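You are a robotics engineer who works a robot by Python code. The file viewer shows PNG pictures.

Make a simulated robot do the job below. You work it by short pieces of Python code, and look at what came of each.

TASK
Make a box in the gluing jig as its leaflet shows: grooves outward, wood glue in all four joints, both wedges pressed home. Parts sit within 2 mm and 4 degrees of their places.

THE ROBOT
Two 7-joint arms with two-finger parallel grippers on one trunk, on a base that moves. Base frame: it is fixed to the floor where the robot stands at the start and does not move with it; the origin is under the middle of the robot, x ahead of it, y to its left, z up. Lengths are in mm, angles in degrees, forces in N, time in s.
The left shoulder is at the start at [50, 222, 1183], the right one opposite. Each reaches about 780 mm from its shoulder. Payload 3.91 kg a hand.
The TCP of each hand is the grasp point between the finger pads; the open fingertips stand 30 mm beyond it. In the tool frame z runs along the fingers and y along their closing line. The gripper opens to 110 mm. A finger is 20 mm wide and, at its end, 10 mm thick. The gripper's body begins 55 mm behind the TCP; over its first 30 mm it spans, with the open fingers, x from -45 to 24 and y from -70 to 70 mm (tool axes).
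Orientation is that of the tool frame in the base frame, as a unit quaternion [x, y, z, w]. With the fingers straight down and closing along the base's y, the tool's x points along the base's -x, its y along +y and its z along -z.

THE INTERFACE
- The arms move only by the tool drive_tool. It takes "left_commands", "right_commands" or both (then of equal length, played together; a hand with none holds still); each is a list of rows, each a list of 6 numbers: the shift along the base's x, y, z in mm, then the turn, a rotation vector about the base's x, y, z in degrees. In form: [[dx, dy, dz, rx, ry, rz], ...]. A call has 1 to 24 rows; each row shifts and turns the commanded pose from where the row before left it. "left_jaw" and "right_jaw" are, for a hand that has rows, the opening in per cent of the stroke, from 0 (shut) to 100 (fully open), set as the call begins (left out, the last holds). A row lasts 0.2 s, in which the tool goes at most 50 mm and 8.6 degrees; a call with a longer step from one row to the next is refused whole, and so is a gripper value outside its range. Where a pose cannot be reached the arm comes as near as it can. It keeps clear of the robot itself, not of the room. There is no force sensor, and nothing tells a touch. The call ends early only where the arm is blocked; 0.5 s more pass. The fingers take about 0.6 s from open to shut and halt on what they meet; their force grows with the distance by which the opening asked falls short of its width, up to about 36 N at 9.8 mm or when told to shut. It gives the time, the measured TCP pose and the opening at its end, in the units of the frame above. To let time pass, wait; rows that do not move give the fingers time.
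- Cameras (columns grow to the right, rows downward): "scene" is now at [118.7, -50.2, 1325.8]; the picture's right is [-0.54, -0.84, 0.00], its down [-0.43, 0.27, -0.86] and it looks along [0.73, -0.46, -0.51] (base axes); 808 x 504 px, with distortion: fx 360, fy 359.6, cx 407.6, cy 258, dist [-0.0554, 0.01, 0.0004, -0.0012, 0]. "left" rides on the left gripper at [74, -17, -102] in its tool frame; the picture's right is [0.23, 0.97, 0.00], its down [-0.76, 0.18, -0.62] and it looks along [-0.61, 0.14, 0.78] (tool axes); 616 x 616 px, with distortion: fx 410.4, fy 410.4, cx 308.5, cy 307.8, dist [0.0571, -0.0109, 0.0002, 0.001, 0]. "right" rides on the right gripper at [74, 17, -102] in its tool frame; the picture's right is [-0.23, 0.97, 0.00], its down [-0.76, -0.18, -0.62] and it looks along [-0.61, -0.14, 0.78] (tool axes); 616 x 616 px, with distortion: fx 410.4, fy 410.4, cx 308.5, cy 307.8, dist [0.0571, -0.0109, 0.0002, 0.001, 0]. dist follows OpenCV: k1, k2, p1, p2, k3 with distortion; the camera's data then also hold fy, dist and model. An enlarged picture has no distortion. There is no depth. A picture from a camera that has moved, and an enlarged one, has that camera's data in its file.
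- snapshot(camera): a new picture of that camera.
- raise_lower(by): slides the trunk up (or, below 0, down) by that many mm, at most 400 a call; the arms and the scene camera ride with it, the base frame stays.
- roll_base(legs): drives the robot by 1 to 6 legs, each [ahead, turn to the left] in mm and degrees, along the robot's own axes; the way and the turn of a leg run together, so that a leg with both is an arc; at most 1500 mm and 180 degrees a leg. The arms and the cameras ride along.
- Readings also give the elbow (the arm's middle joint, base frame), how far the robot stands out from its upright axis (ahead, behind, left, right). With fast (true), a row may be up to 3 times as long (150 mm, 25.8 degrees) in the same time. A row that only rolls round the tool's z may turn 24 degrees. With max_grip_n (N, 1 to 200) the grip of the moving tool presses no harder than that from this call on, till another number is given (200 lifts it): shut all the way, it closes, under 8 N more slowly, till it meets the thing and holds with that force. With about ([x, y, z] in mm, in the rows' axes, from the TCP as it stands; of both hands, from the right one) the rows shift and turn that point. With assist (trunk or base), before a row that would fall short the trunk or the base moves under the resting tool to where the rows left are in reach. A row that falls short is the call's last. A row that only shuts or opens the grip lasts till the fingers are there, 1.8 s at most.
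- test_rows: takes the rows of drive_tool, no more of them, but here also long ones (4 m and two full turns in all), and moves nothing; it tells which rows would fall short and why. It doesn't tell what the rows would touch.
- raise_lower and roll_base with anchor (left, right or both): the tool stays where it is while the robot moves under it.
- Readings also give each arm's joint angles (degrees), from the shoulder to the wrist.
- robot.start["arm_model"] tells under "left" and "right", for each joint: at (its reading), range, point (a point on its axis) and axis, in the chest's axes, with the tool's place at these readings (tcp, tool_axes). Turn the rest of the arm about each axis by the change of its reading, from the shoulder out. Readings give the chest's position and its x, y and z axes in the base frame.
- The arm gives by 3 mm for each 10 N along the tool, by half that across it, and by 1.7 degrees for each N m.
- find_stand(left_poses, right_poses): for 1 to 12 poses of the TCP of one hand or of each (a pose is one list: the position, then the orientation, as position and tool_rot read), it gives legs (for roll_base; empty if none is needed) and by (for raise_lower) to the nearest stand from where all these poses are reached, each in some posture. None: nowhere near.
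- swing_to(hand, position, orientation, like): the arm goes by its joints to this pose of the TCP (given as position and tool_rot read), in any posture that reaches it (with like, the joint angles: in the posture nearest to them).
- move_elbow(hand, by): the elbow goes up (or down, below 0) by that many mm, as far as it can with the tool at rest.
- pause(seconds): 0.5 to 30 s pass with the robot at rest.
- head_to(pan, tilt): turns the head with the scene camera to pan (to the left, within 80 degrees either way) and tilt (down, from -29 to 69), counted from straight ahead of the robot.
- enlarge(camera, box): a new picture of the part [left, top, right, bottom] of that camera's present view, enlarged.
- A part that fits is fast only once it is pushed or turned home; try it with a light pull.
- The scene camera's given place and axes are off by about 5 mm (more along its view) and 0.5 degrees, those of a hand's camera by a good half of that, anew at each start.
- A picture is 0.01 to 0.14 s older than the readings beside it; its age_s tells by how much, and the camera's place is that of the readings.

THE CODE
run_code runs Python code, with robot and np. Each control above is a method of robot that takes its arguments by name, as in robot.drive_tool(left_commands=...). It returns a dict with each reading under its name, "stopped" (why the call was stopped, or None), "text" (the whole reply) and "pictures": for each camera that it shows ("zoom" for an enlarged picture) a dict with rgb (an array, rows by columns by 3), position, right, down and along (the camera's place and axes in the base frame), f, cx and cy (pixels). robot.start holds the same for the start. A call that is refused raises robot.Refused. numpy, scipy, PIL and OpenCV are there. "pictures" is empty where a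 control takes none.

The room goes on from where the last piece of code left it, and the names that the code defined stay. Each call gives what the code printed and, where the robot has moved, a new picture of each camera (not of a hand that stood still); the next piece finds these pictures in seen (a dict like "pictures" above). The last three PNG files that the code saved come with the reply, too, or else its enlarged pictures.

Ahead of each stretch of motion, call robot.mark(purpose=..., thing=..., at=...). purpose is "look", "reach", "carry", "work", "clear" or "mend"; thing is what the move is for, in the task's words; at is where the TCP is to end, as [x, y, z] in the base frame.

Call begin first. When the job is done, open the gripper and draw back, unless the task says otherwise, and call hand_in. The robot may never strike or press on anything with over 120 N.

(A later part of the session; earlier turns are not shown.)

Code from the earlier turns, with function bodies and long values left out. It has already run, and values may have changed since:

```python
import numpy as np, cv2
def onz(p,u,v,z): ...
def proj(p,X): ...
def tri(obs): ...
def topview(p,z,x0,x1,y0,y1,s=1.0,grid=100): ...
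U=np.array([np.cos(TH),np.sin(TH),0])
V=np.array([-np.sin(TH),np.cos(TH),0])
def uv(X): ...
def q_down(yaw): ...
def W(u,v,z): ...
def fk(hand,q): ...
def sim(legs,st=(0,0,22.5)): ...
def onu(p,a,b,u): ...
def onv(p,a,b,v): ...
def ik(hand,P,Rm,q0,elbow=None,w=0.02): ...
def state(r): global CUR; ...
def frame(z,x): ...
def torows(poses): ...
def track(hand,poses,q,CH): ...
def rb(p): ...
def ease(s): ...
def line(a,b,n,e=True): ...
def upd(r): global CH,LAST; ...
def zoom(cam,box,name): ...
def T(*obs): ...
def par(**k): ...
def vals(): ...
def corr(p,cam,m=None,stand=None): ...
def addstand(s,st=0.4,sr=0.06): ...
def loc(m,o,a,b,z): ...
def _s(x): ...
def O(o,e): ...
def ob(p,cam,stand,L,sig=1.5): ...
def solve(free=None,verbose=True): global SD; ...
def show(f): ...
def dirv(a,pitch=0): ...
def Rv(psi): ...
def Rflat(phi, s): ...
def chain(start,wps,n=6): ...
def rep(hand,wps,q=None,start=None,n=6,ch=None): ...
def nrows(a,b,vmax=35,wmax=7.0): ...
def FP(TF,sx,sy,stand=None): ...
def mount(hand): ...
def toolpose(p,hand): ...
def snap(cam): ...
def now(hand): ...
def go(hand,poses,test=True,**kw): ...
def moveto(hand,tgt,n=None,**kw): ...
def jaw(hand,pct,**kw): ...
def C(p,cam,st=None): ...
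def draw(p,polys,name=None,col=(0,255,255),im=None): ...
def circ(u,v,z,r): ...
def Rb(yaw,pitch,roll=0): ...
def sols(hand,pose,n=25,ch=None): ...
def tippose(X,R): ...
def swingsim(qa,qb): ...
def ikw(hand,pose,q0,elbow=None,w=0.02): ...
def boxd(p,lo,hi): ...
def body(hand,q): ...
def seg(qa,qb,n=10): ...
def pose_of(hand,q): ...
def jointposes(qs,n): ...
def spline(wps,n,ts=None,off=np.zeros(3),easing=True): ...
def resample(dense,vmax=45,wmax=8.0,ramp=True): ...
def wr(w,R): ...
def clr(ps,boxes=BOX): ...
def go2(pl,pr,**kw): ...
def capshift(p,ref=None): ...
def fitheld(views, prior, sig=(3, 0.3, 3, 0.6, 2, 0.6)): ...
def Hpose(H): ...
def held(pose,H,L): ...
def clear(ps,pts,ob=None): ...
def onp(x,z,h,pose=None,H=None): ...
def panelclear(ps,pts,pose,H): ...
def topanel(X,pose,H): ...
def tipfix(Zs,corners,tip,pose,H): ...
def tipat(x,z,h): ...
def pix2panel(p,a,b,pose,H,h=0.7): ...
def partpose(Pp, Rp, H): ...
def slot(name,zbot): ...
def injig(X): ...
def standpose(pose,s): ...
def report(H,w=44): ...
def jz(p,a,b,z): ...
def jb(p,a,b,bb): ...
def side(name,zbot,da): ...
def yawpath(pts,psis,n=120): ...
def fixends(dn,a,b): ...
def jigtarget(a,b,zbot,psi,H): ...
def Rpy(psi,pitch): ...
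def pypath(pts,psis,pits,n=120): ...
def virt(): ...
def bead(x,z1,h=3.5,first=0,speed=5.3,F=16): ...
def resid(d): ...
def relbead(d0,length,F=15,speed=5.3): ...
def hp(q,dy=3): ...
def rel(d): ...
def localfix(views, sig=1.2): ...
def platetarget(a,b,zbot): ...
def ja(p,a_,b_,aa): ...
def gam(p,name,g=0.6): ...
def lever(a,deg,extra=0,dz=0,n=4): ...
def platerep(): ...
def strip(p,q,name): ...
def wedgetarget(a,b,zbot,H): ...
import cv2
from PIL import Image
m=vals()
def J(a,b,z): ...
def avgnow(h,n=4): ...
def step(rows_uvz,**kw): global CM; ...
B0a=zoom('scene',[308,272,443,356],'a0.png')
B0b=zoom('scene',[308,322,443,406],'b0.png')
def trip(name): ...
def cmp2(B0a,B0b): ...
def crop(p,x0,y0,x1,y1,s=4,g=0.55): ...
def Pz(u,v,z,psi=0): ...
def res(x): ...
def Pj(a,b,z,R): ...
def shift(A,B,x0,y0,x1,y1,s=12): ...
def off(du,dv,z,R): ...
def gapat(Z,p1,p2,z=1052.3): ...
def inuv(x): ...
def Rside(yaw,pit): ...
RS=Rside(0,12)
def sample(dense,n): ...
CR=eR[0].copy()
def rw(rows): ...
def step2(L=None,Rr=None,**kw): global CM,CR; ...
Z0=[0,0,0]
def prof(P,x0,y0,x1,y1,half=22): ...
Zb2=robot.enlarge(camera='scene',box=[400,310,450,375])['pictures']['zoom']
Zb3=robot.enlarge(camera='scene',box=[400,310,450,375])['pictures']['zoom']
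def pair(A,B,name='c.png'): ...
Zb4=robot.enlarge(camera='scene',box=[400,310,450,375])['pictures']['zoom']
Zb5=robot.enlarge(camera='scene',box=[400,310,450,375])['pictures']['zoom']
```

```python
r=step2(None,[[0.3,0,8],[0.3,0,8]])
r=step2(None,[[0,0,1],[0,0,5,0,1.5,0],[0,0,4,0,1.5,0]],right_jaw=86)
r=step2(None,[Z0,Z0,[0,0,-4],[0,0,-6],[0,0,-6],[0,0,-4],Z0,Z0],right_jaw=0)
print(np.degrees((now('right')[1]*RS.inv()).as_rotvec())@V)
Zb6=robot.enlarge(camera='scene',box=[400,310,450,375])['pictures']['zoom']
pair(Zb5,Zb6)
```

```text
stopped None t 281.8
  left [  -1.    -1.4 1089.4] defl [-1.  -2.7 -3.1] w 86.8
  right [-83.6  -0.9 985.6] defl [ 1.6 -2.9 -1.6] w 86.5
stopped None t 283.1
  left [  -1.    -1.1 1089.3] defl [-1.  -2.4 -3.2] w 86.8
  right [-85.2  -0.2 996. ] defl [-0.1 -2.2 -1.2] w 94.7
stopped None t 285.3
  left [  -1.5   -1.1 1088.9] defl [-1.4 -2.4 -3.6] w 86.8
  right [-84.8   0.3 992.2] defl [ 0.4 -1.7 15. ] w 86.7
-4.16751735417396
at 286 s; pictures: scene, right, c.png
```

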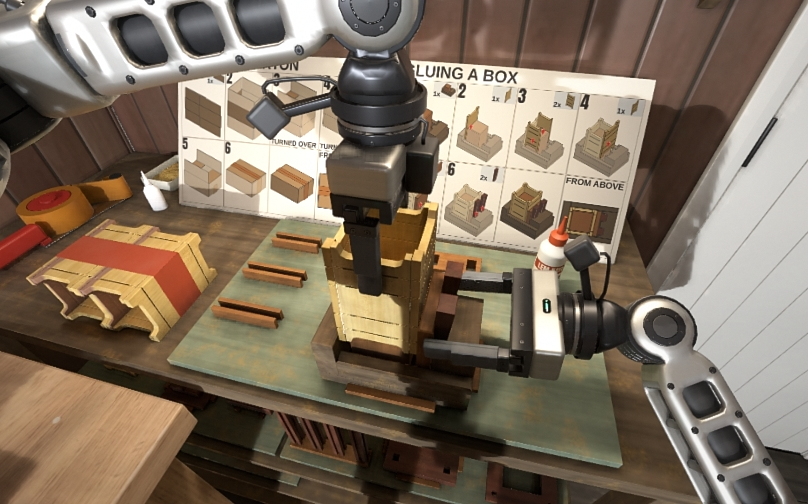

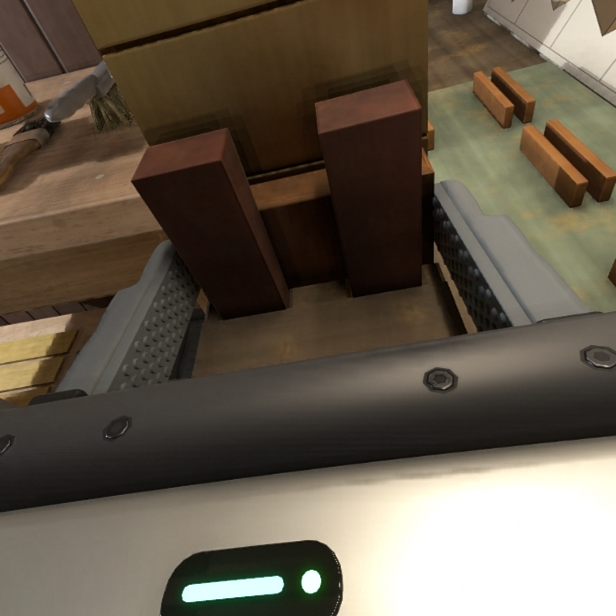

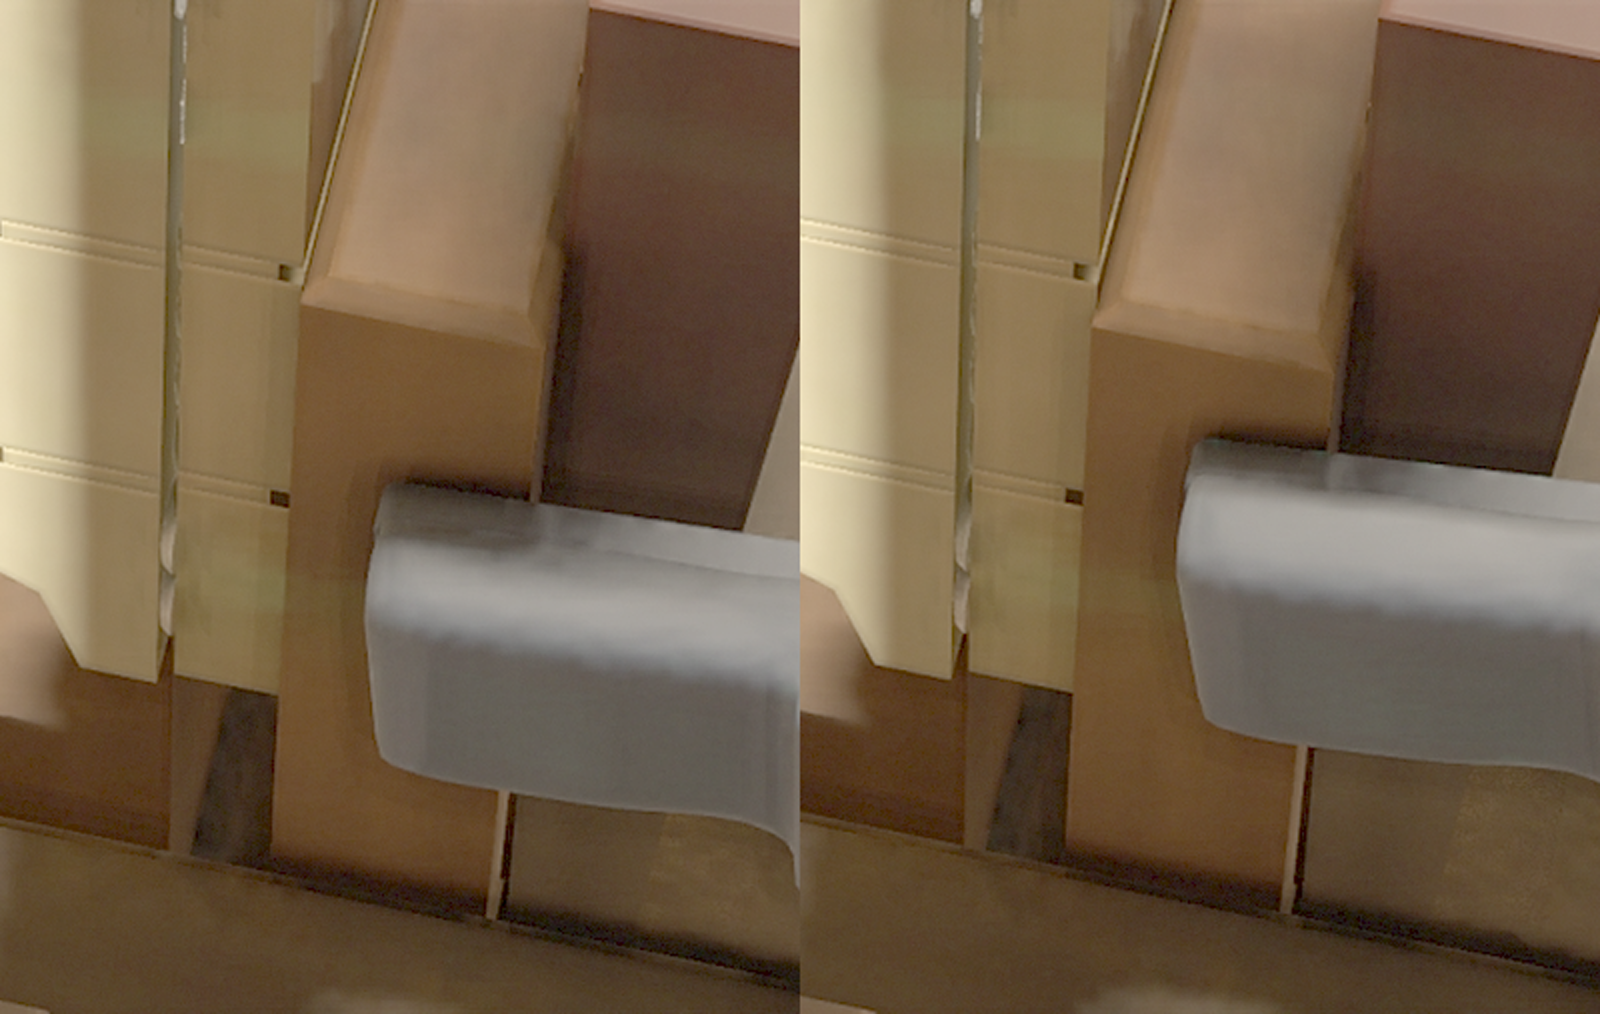

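```python
p=C(Zb6,'scene')
print(np.round(jb(p,200+(1093-800)/2,326/2,43.9),1),np.round(jb(p,200+(1333-800)/2,374/2,43.9),1),np.round(jb(p,200+(1302-800)/2,917/2,46.4),1))
robot.mark(purpose='mend',thing='pressure plate',at=list(map(float,now('right')[0])))
r=step2(None,[[0,0,-2],Z0,Z0,Z0,Z0])
Zb7=robot.enlarge(camera='scene',box=[400,310,450,375])['pictures']['zoom']
pair(Zb6,Zb7)
```

```text
[ -45.4   43.9 1005.4] [ -61.3   43.9 1005.2] [-62.5  46.4 943.8]
stopped None t 289.0
  left [  -0.1    0.3 1089.6] defl [-0.1 -1.  -2.9] w 86.8
  right [-84.8  -0.2 991.1] defl [ 0.3 -2.2 15.8] w 86.7
at 289 s; pictures: scene, c.png
```

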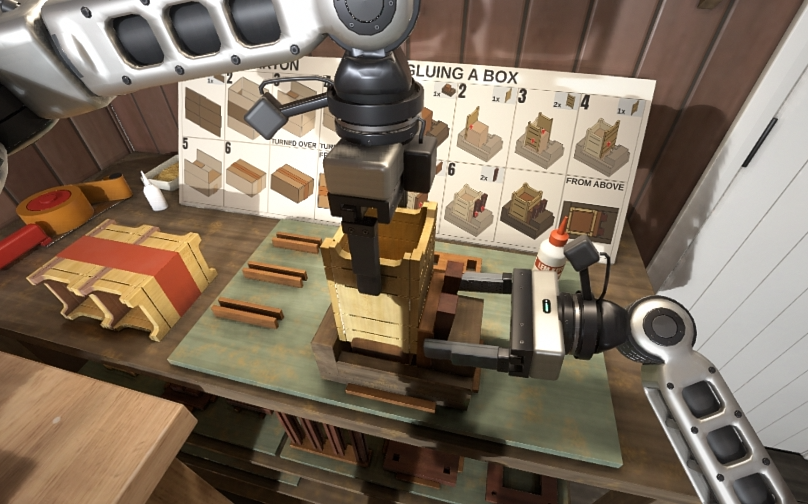

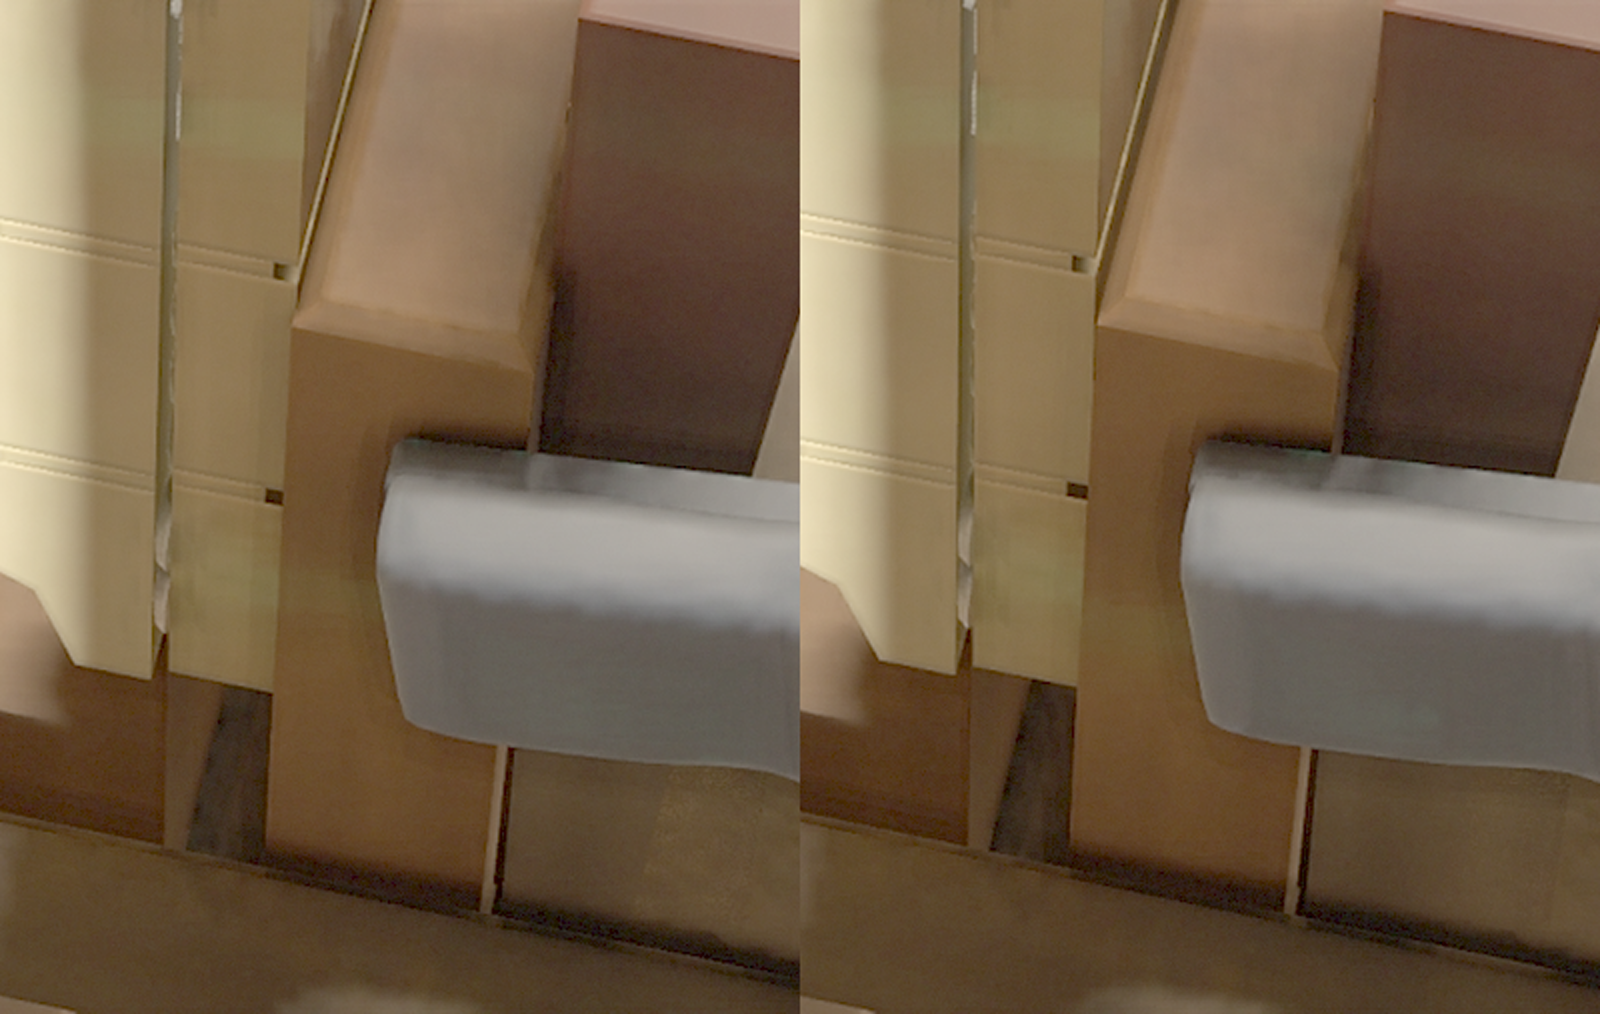

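```python
robot.mark(purpose='mend',thing='box',at=list(map(float,loc(m,'J',-1,0,1041))))
r=step2(None,[[0,0,9],[0,0,8.5]])
r=step2([Z0,[0,0,-3],[0,0,-6],[0,0,-8],[0,0,-8],[0,0,-7],[0,0,-6]],[Z0,[-12,0,3],[-25,0,5],[-32,0,6],[-30,0,5],[-22,0,3],[-10,0,1]],right_jaw=93)
B11a,B11b=cmp2(B0a,B0b)
Sr=snap('right'); gam(Sr,'r.png',0.55)
```

```text
stopped None t 290.5
  left [  -0.9   -1.3 1089.4] defl [-0.9 -2.6 -3.1] w 86.8
  right [-84.7   0.  991.8] defl [ 0.4 -2.  -1. ] w 86.7
stopped None t 293.5
  left [  -1.5   -0.9 1070. ] defl [-1.4 -2.2 15.5] w 86.8
  right [-216.5    1.1 1014. ] defl [-0.3 -1.4 -1.7] w 102.8
at 296 s; pictures: scene, right, left, cmp.png, r.png
```

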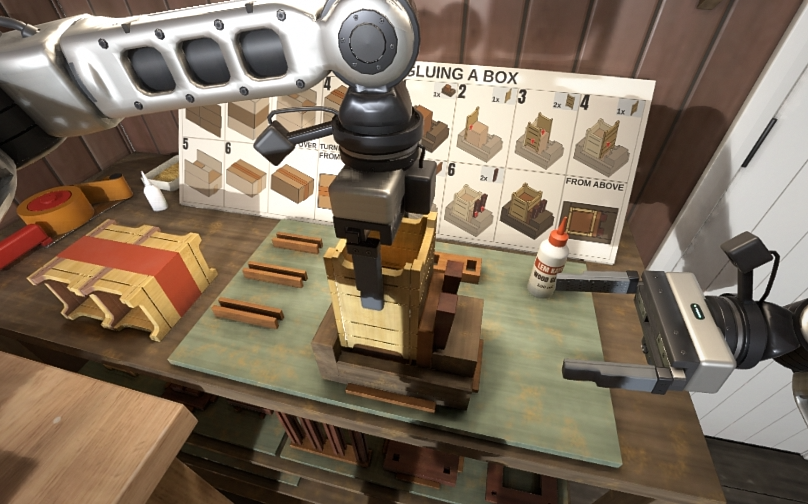

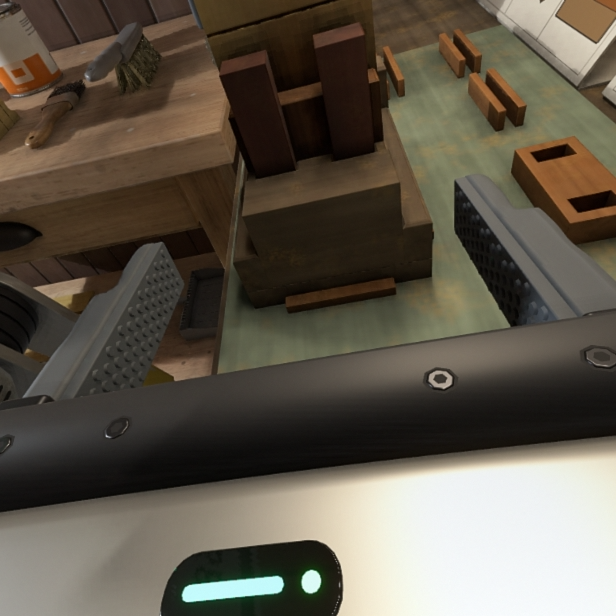

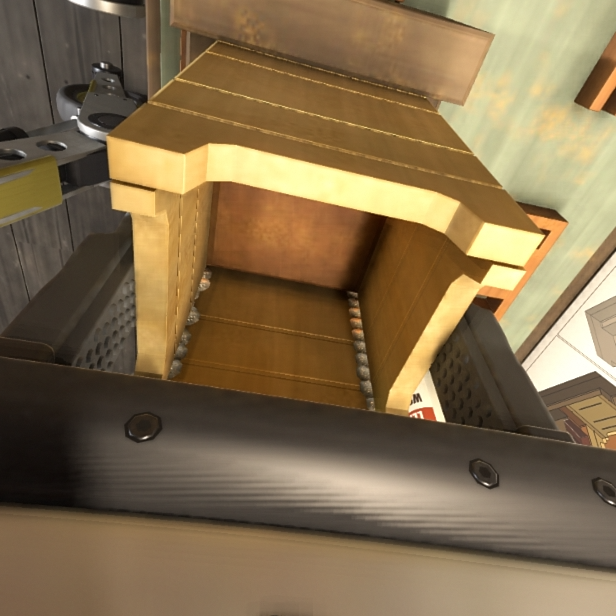

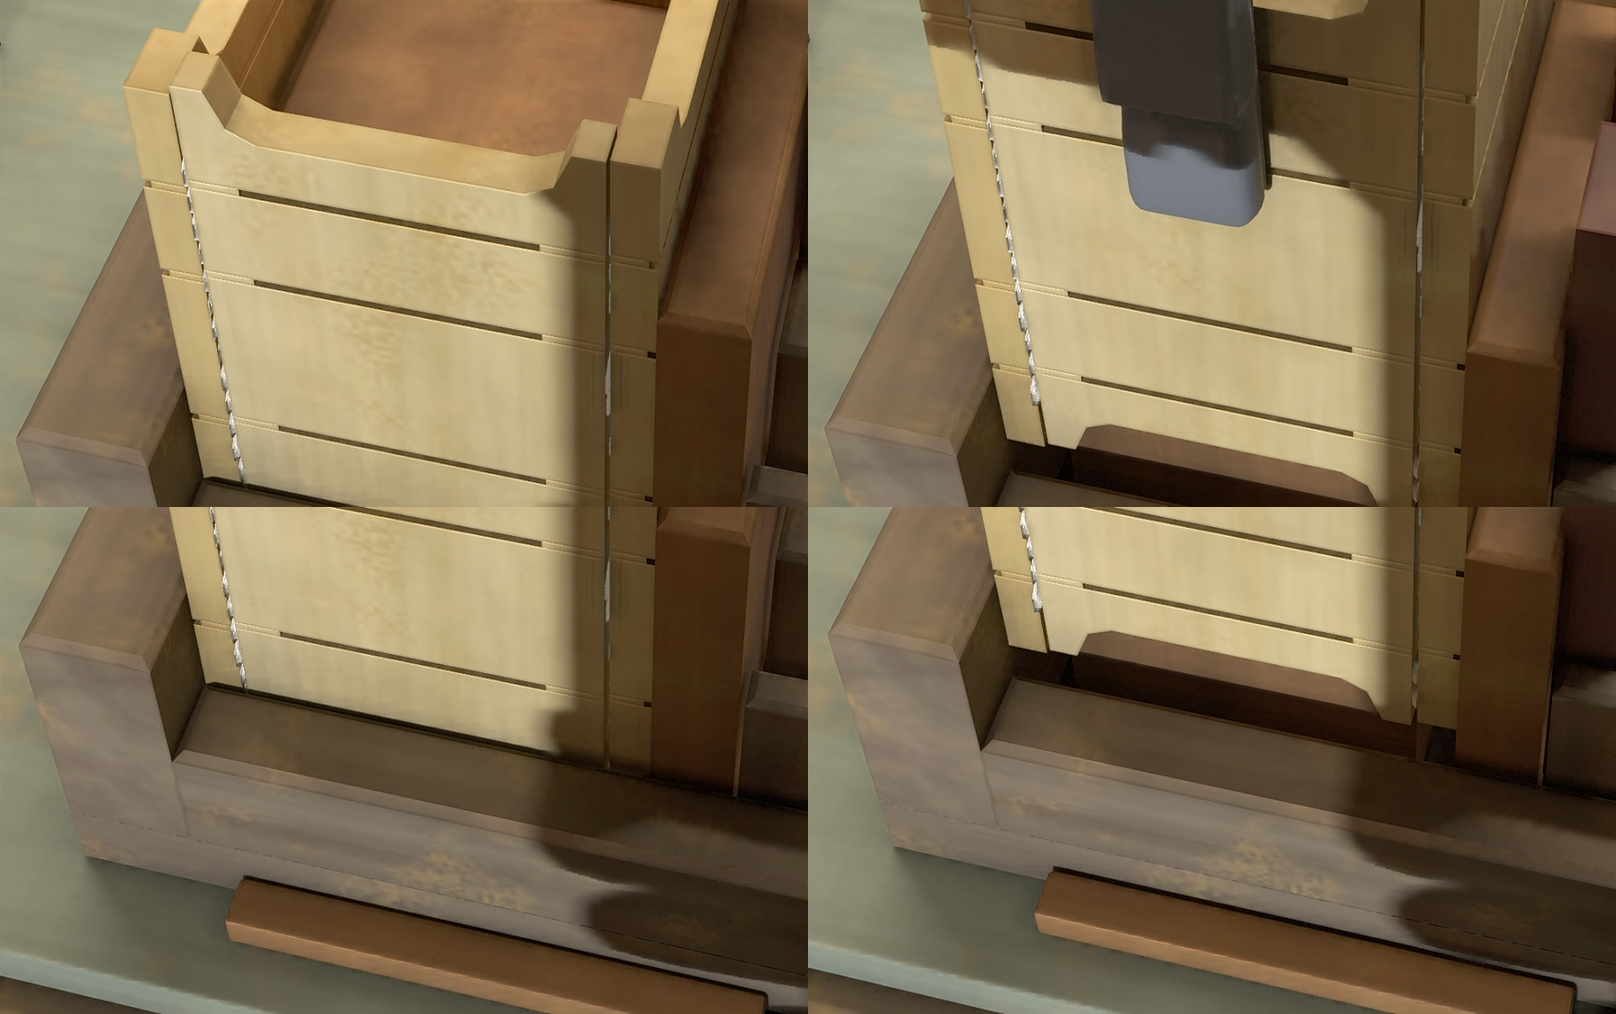

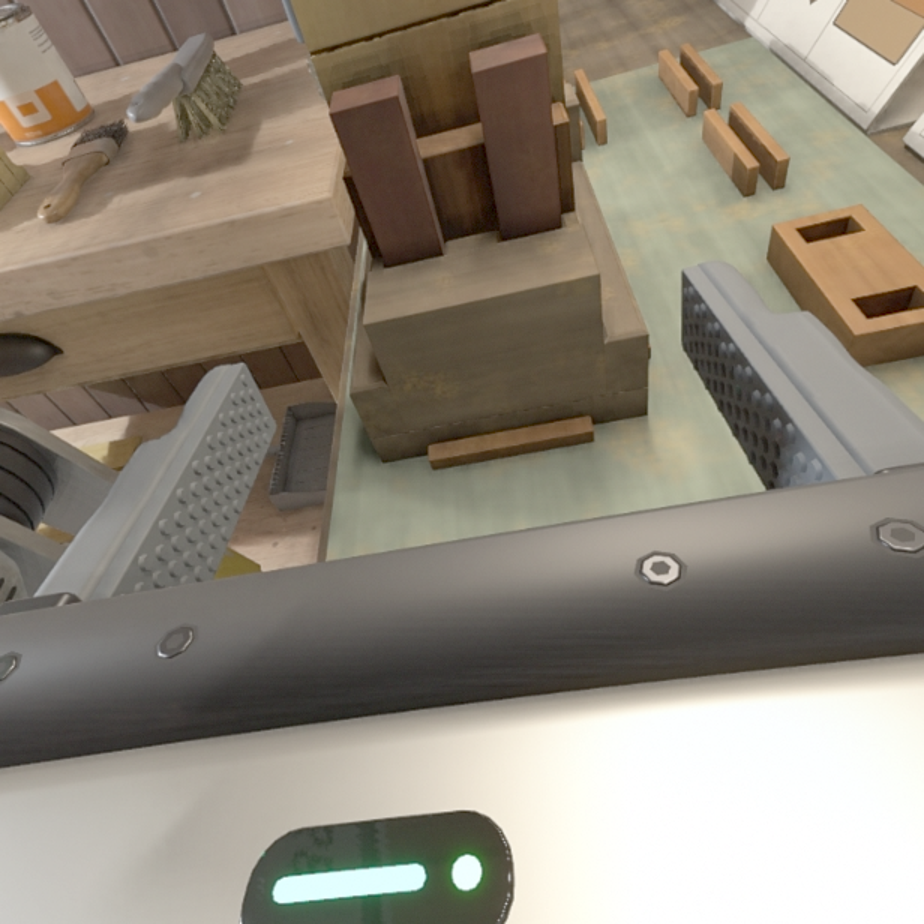

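```python
r=step2([[0,0,8],[0,0,7.5]],None)
r=step2([[0,0,3],[0,0,12],[0,0,15],[0,0,14]],None,left_jaw=88)
r=step2([[0,0,1],[0,0,-1]],None,left_jaw=66.5)
Zs=robot.enlarge(camera='scene',box=[305,180,465,380])['pictures']['zoom']; gam(Zs,'s.png',0.6)
ZLc=snap('left'); gam(ZLc,'l.png',0.7)
```

```text
stopped None t 298.7
  left [  -0.6   -1.  1066.4] defl [-0.6 -2.3 -3.6] w 86.8
  right [-215.3   -0.7 1014.4] defl [ 0.8 -3.2 -1.4] w 102.8
stopped None t 300.4
  left [  -1.3   -1.7 1114.2] defl [-1.3 -3.   0.2] w 97.0
  right [-215.2   -0.4 1014.1] defl [ 1.  -2.9 -1.6] w 102.8
stopped None t 301.5
  left [  -1.5   -1.7 1114. ] defl [-1.5 -3.  -0. ] w 73.0
  right [-215.2   -0.3 1014. ] defl [ 0.9 -2.8 -1.7] w 102.8
at 301 s; pictures: scene, left, s.png, l.png
```

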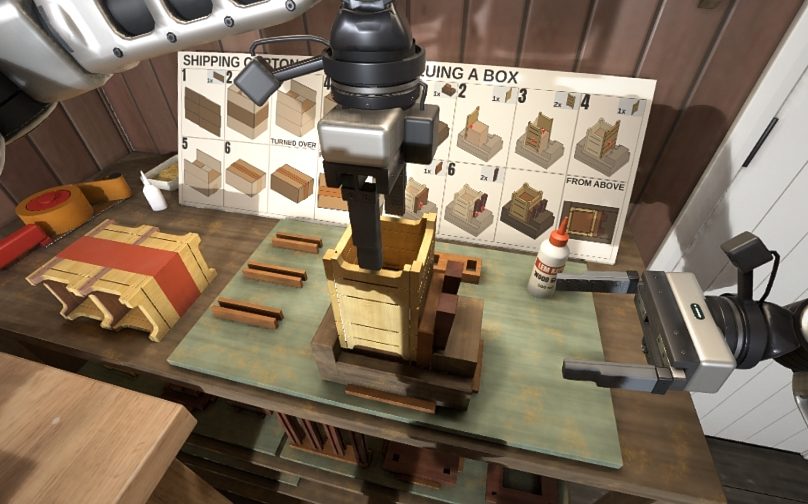

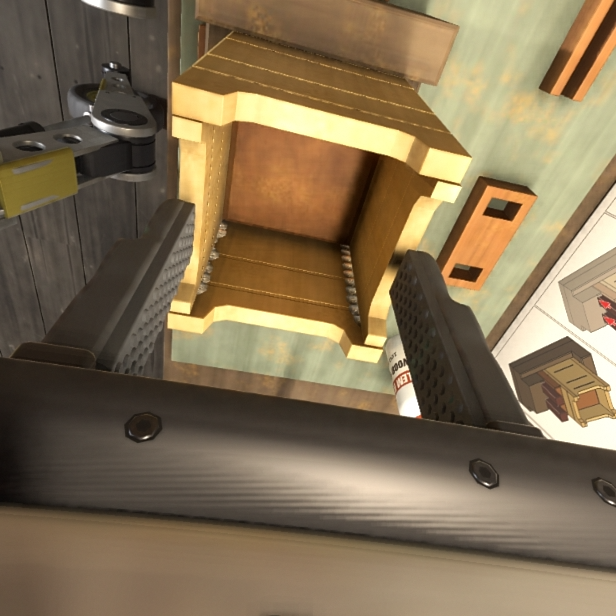

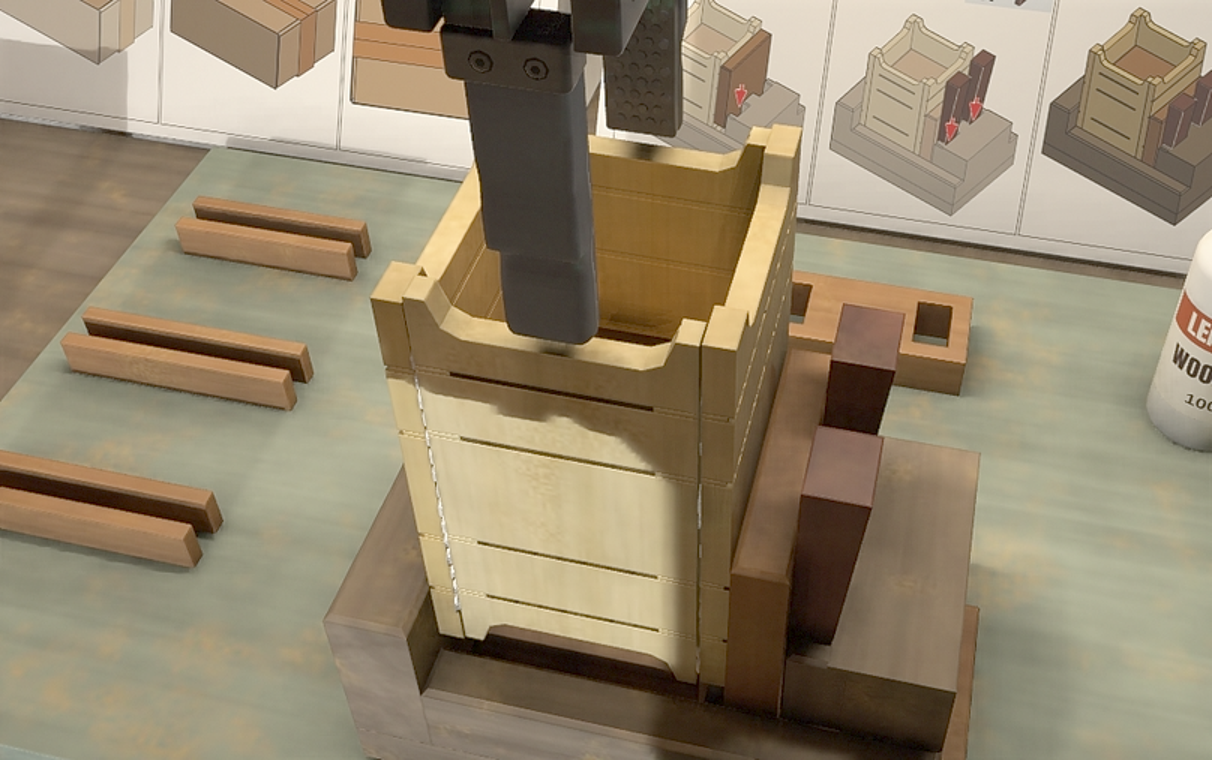

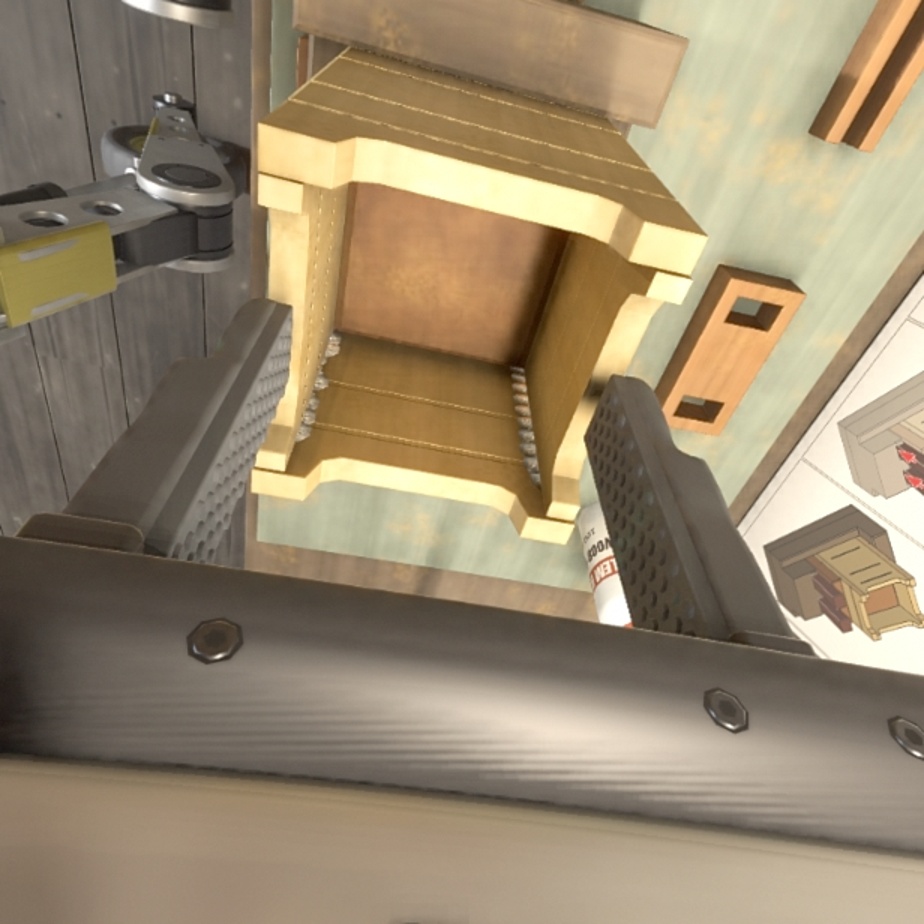

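```python
p=C(ZLc,'left')
for z in (1086,1088,1090):
    a_,b_=jz(p,258/1.5,124/1.5,z),jz(p,707/1.5,236/1.5,z); c_,d_=jz(p,251/1.5,492/1.5,z),jz(p,569/1.5,545/1.5,z)
    print(z,np.round(a_,1),np.round(b_,1),round(np.linalg.norm(a_-b_),1),np.round(c_,1),np.round(d_,1),round(np.linalg.norm(c_-d_),1))
print(injig(toolpose(ZLc,'left')[0]))
def zleft(r): return (now('left')[0][2]+r['left_position'][2])/2
robot.mark(purpose='mend',thing='box',at=list(map(float,loc(m,'J',-1,0,1070))))
r=step2([[0,0.7,-3],[0,0,-4],[0,0,-5],[0,0,-6],[0,0,-6],[0,0,-6],[0,0,-4]],None)
Zs=robot.enlarge(camera='scene',box=[305,200,465,400])['pictures']['zoom']; gam(Zs,'s.png',0.6)
```

```text
1086 [  43.3   43.1 1086. ] [  43.4  -44.7 1086. ] 87.8 [ -46.7   43.1 1086. ] [ -47.1  -47.6 1086. ] 90.6
1088 [  43.8   42.6 1088. ] [  43.9  -43.7 1088. ] 86.4 [ -44.8   42.6 1088. ] [ -45.2  -46.6 1088. ] 89.2
1090 [  44.3   42.1 1090. ] [  44.4  -42.8 1090. ] 85.0 [ -42.9   42.1 1090. ] [ -43.3  -45.6 1090. ] 87.7
[  -1.31   -1.77 1113.64]
stopped None t 303.3
  left [  -1.6    0.7 1105.7] defl [-1.6 -1.3 25.7] w 72.9
  right [-216.5    1.3 1014.4] defl [-0.4 -1.2 -1.3] w 102.8
at 303 s; pictures: scene, left, s.png
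```

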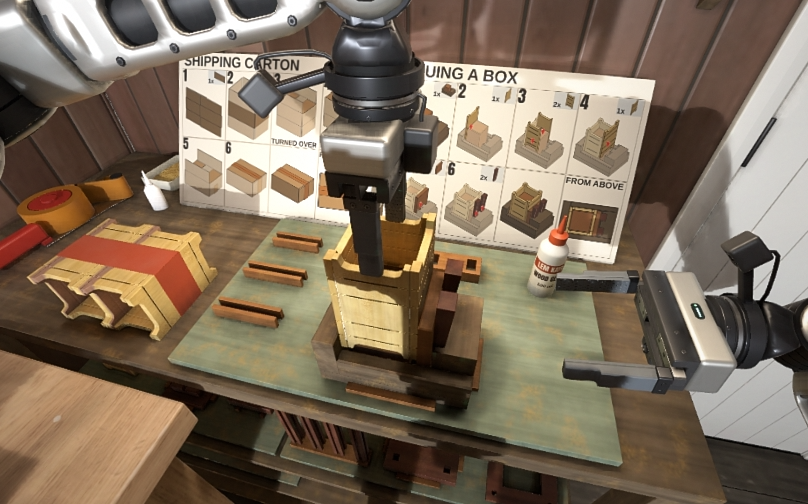

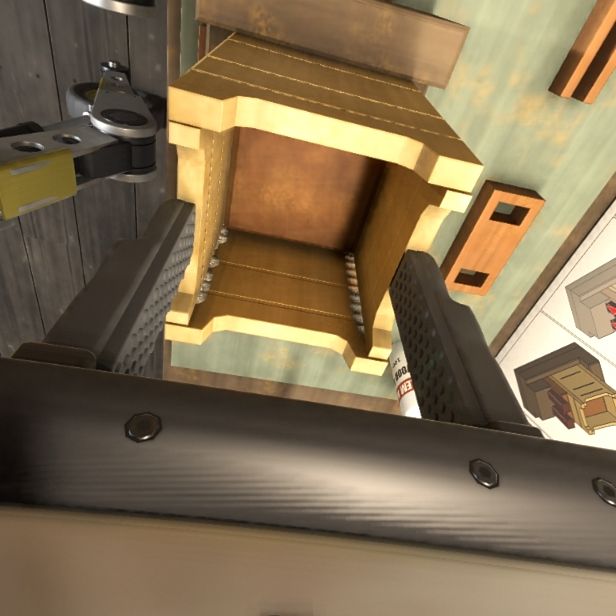

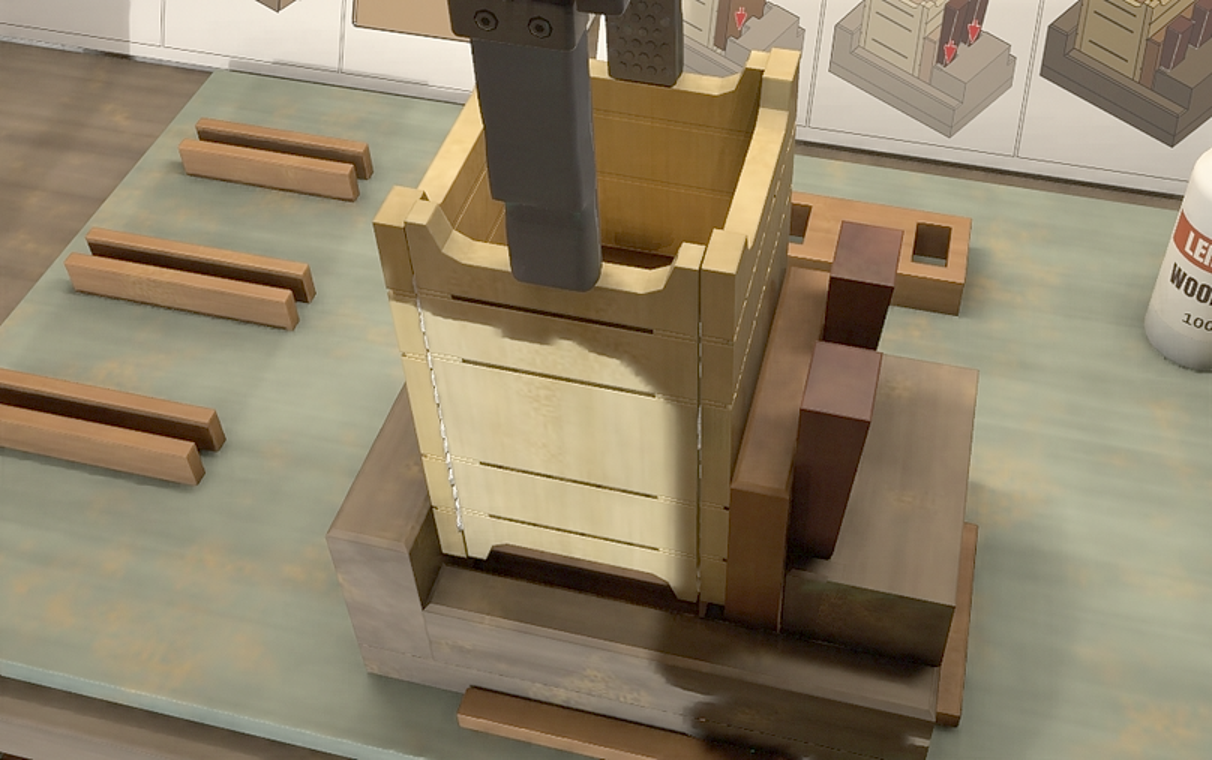

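```python
Zr19=robot.enlarge(camera='right',box=[200,10,410,220])['pictures']['zoom']; gam(Zr19,'r.png',0.45)
Zb8=robot.enlarge(camera='scene',box=[400,310,450,375])['pictures']['zoom']
pair(Zb7,Zb8)
Zb9=robot.enlarge(camera='scene',box=[405,250,485,330])['pictures']['zoom']; gam(Zb9,'s.png',0.5)
```

```text
at 303 s; pictures: r.png, c.png, s.png
```

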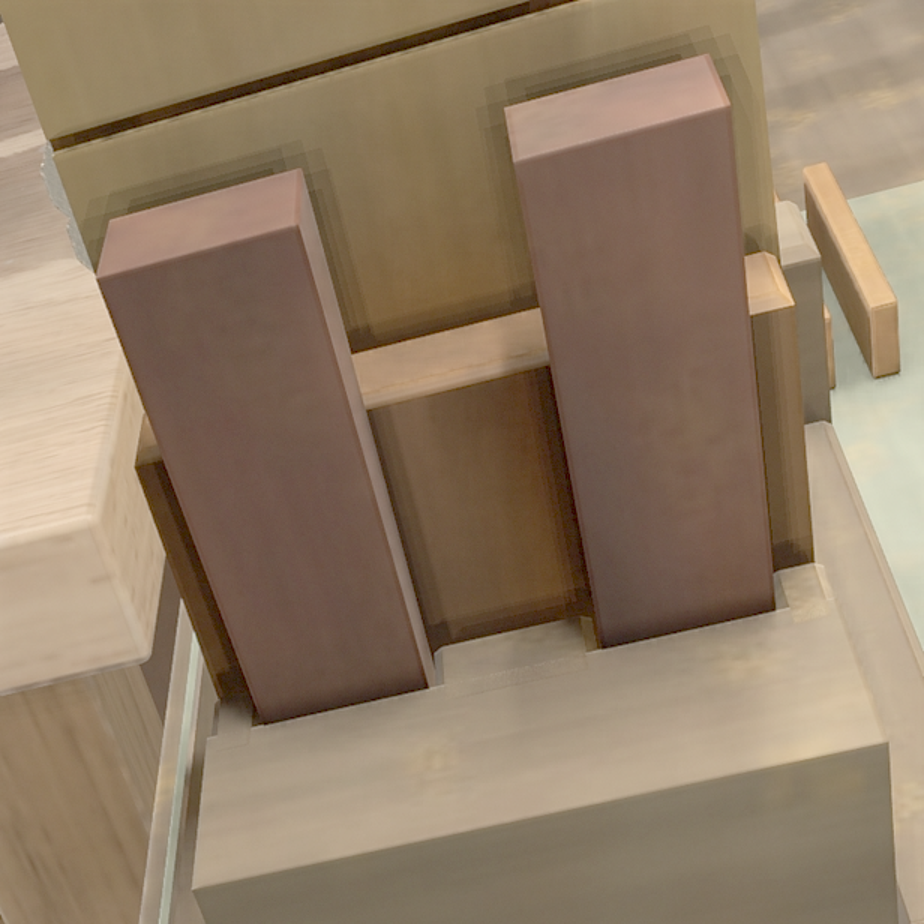

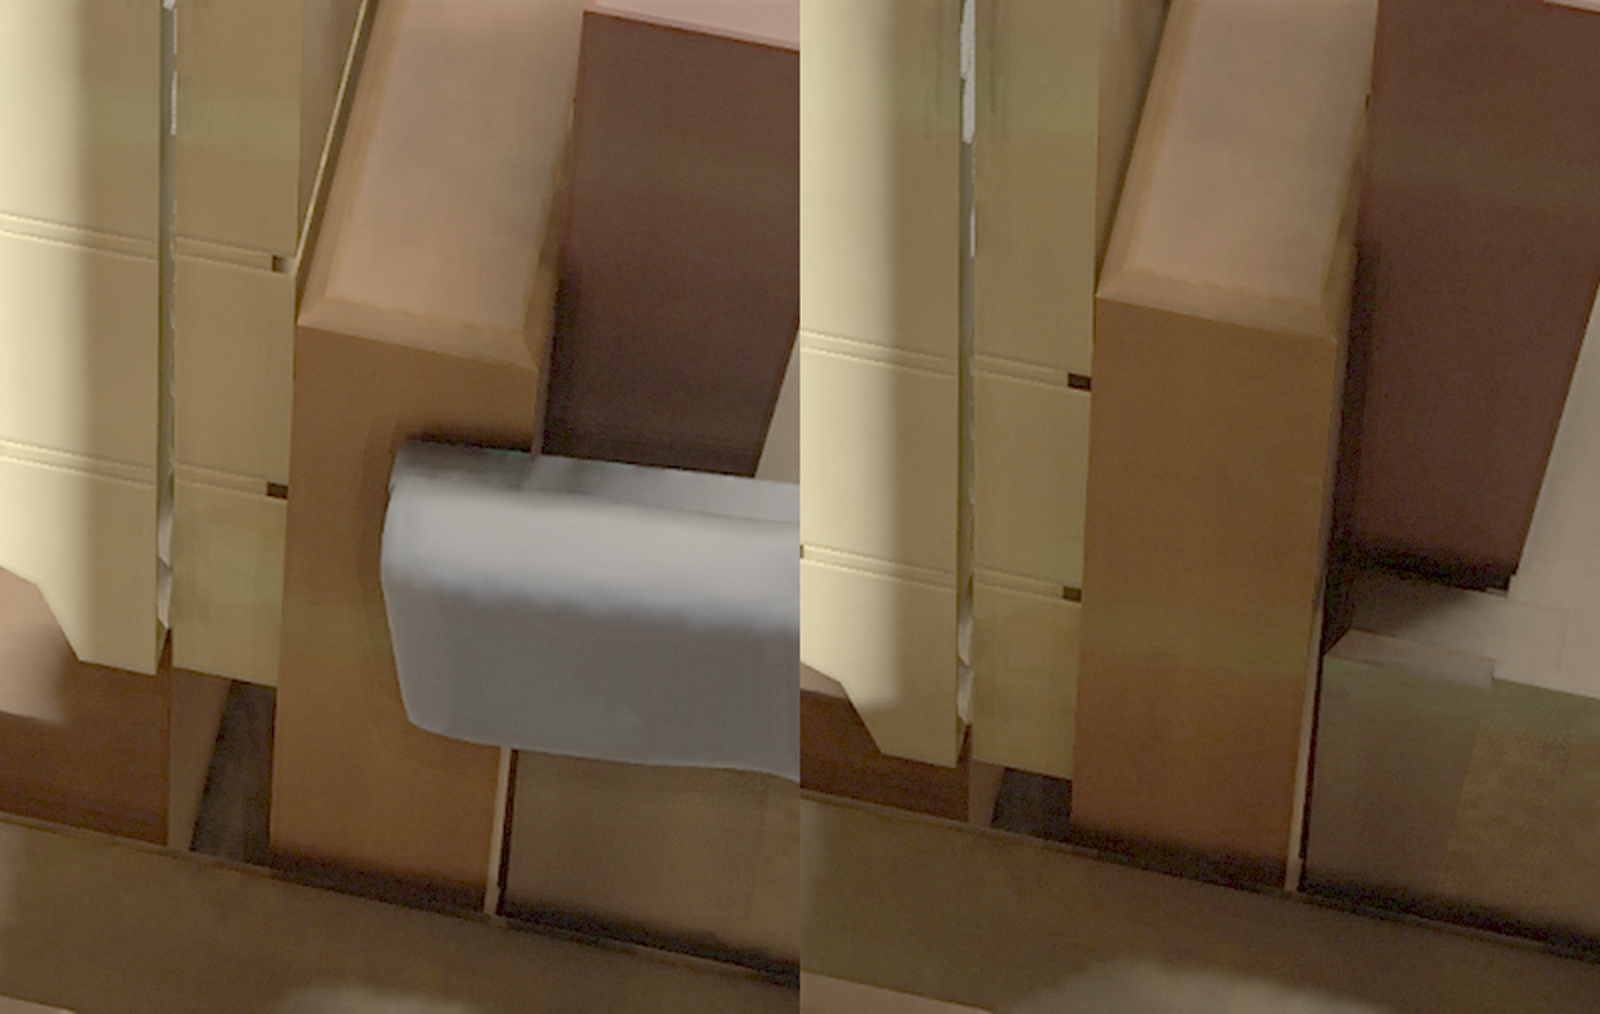

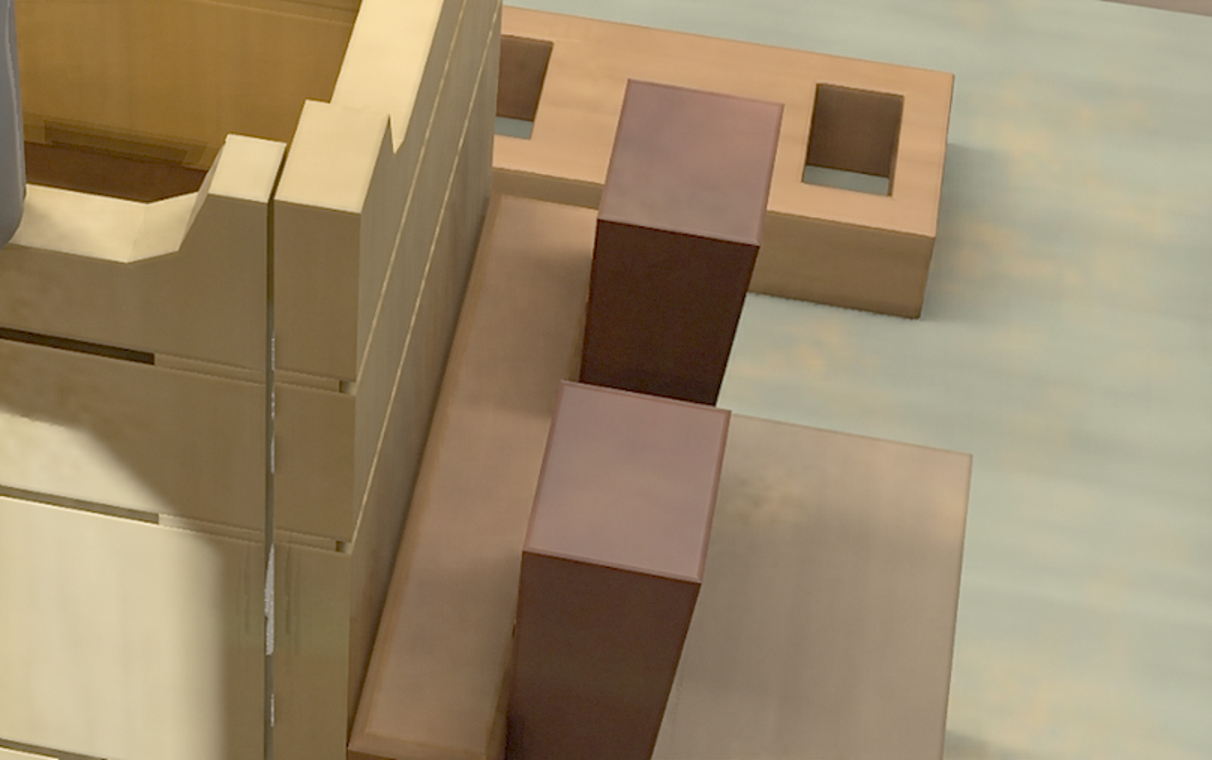

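```python
p=C(Zr19,'right')
for nm,pts in dict(W2back=[(98,277),(297,224)],W2front=[(110,219),(302,169)],W1back=[(514,162),(729,106)],W1front=[(505,107),(709,55)],plate=[(137,466),(794,305)],plate2=[(367,410),(550,364)],slot=[(258,724),(775,610)],blockrear=[(194,889),(888,742)]).items():
    a0={'W2back':-80.2,'W2front':-61.5,'W1back':-80.2,'W1front':-61.5,'plate':-61.5,'plate2':-61.5,'slot':-74,'blockrear':-109.8}[nm]
    q=[ja(p,c/1.5,r_/1.5,a0) for c,r_ in pts]; print(nm,np.round(q,1).tolist())
p=C(Zb8,'scene')
for nm,(x,y) in dict(pl_top=(1337,343),pl_rail=(1286,888),th_rail=(1305,891),pl_mid=(1310,660),th_top=(1324,660),leg=(1072,779)).items(): print(nm,np.round(jb(p,200+(x-800)/2,y/2,44.0),2))
```

```text
W2back [[-80.2, 33.7, 1034.4], [-80.2, 10.1, 1034.4]]
W2front [[-61.5, 34.0, 1034.5], [-61.5, 9.9, 1034.3]]
W1back [[-80.2, -14.9, 1034.8], [-80.2, -38.7, 1034.7]]
W1front [[-61.5, -15.0, 1035.0], [-61.5, -39.0, 1034.7]]
plate [[-61.5, 41.2, 1005.7], [-61.5, -46.3, 1005.3]]
plate2 [[-61.5, 9.7, 1005.5], [-61.5, -14.7, 1005.5]]
slot [[-74.0, 34.6, 972.5], [-74.0, -38.7, 971.8]]
blockrear [[-109.8, 42.2, 972.0], [-109.8, -47.0, 971.5]]
pl_top [ -61.19   44.   1005.72]
pl_rail [-60.77  44.   939.86]
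th_rail [-62.16  44.   939.99]
pl_mid [-61.14  44.   969.36]
th_top [-62.1   44.   969.69]
leg [-44.71  44.   948.42]
at 303 s; pictures: none, as the robot has not moved
```

```python
gW=loc(m,'J',-95.5,-22.3,1026)
robot.mark(purpose='mend',thing='far wedge',at=list(map(float,gW)))
d=gW-CR; du,dv,dz=d@U,d@V,d[2]
fu=np.diff([0,.08,.27,.5,.70,.85,.95,1]); fv=np.diff([0,.15,.45,.78,.97,1,1,1])
r=step2([[0,0,7],[0,0,8]]+[Z0]*5,[[du*a,dv*b,dz*b] for a,b in zip(fu,fv)],right_jaw=31)
Sr=snap('right'); gam(Sr,'r.png',0.55)
Zb9=robot.enlarge(camera='scene',box=[405,240,505,340])['pictures']['zoom']; gam(Zb9,'s.png',0.5)
```

```text
stopped None t 305.8
  left [  -1.8    0.3 1103.8] defl [-1.8 -1.7  8.8] w 72.9
  right [ -94.8  -23.6 1024.9] defl [ 0.7 -1.3 -1.1] w 33.7
at 306 s; pictures: scene, right, r.png, s.png
```

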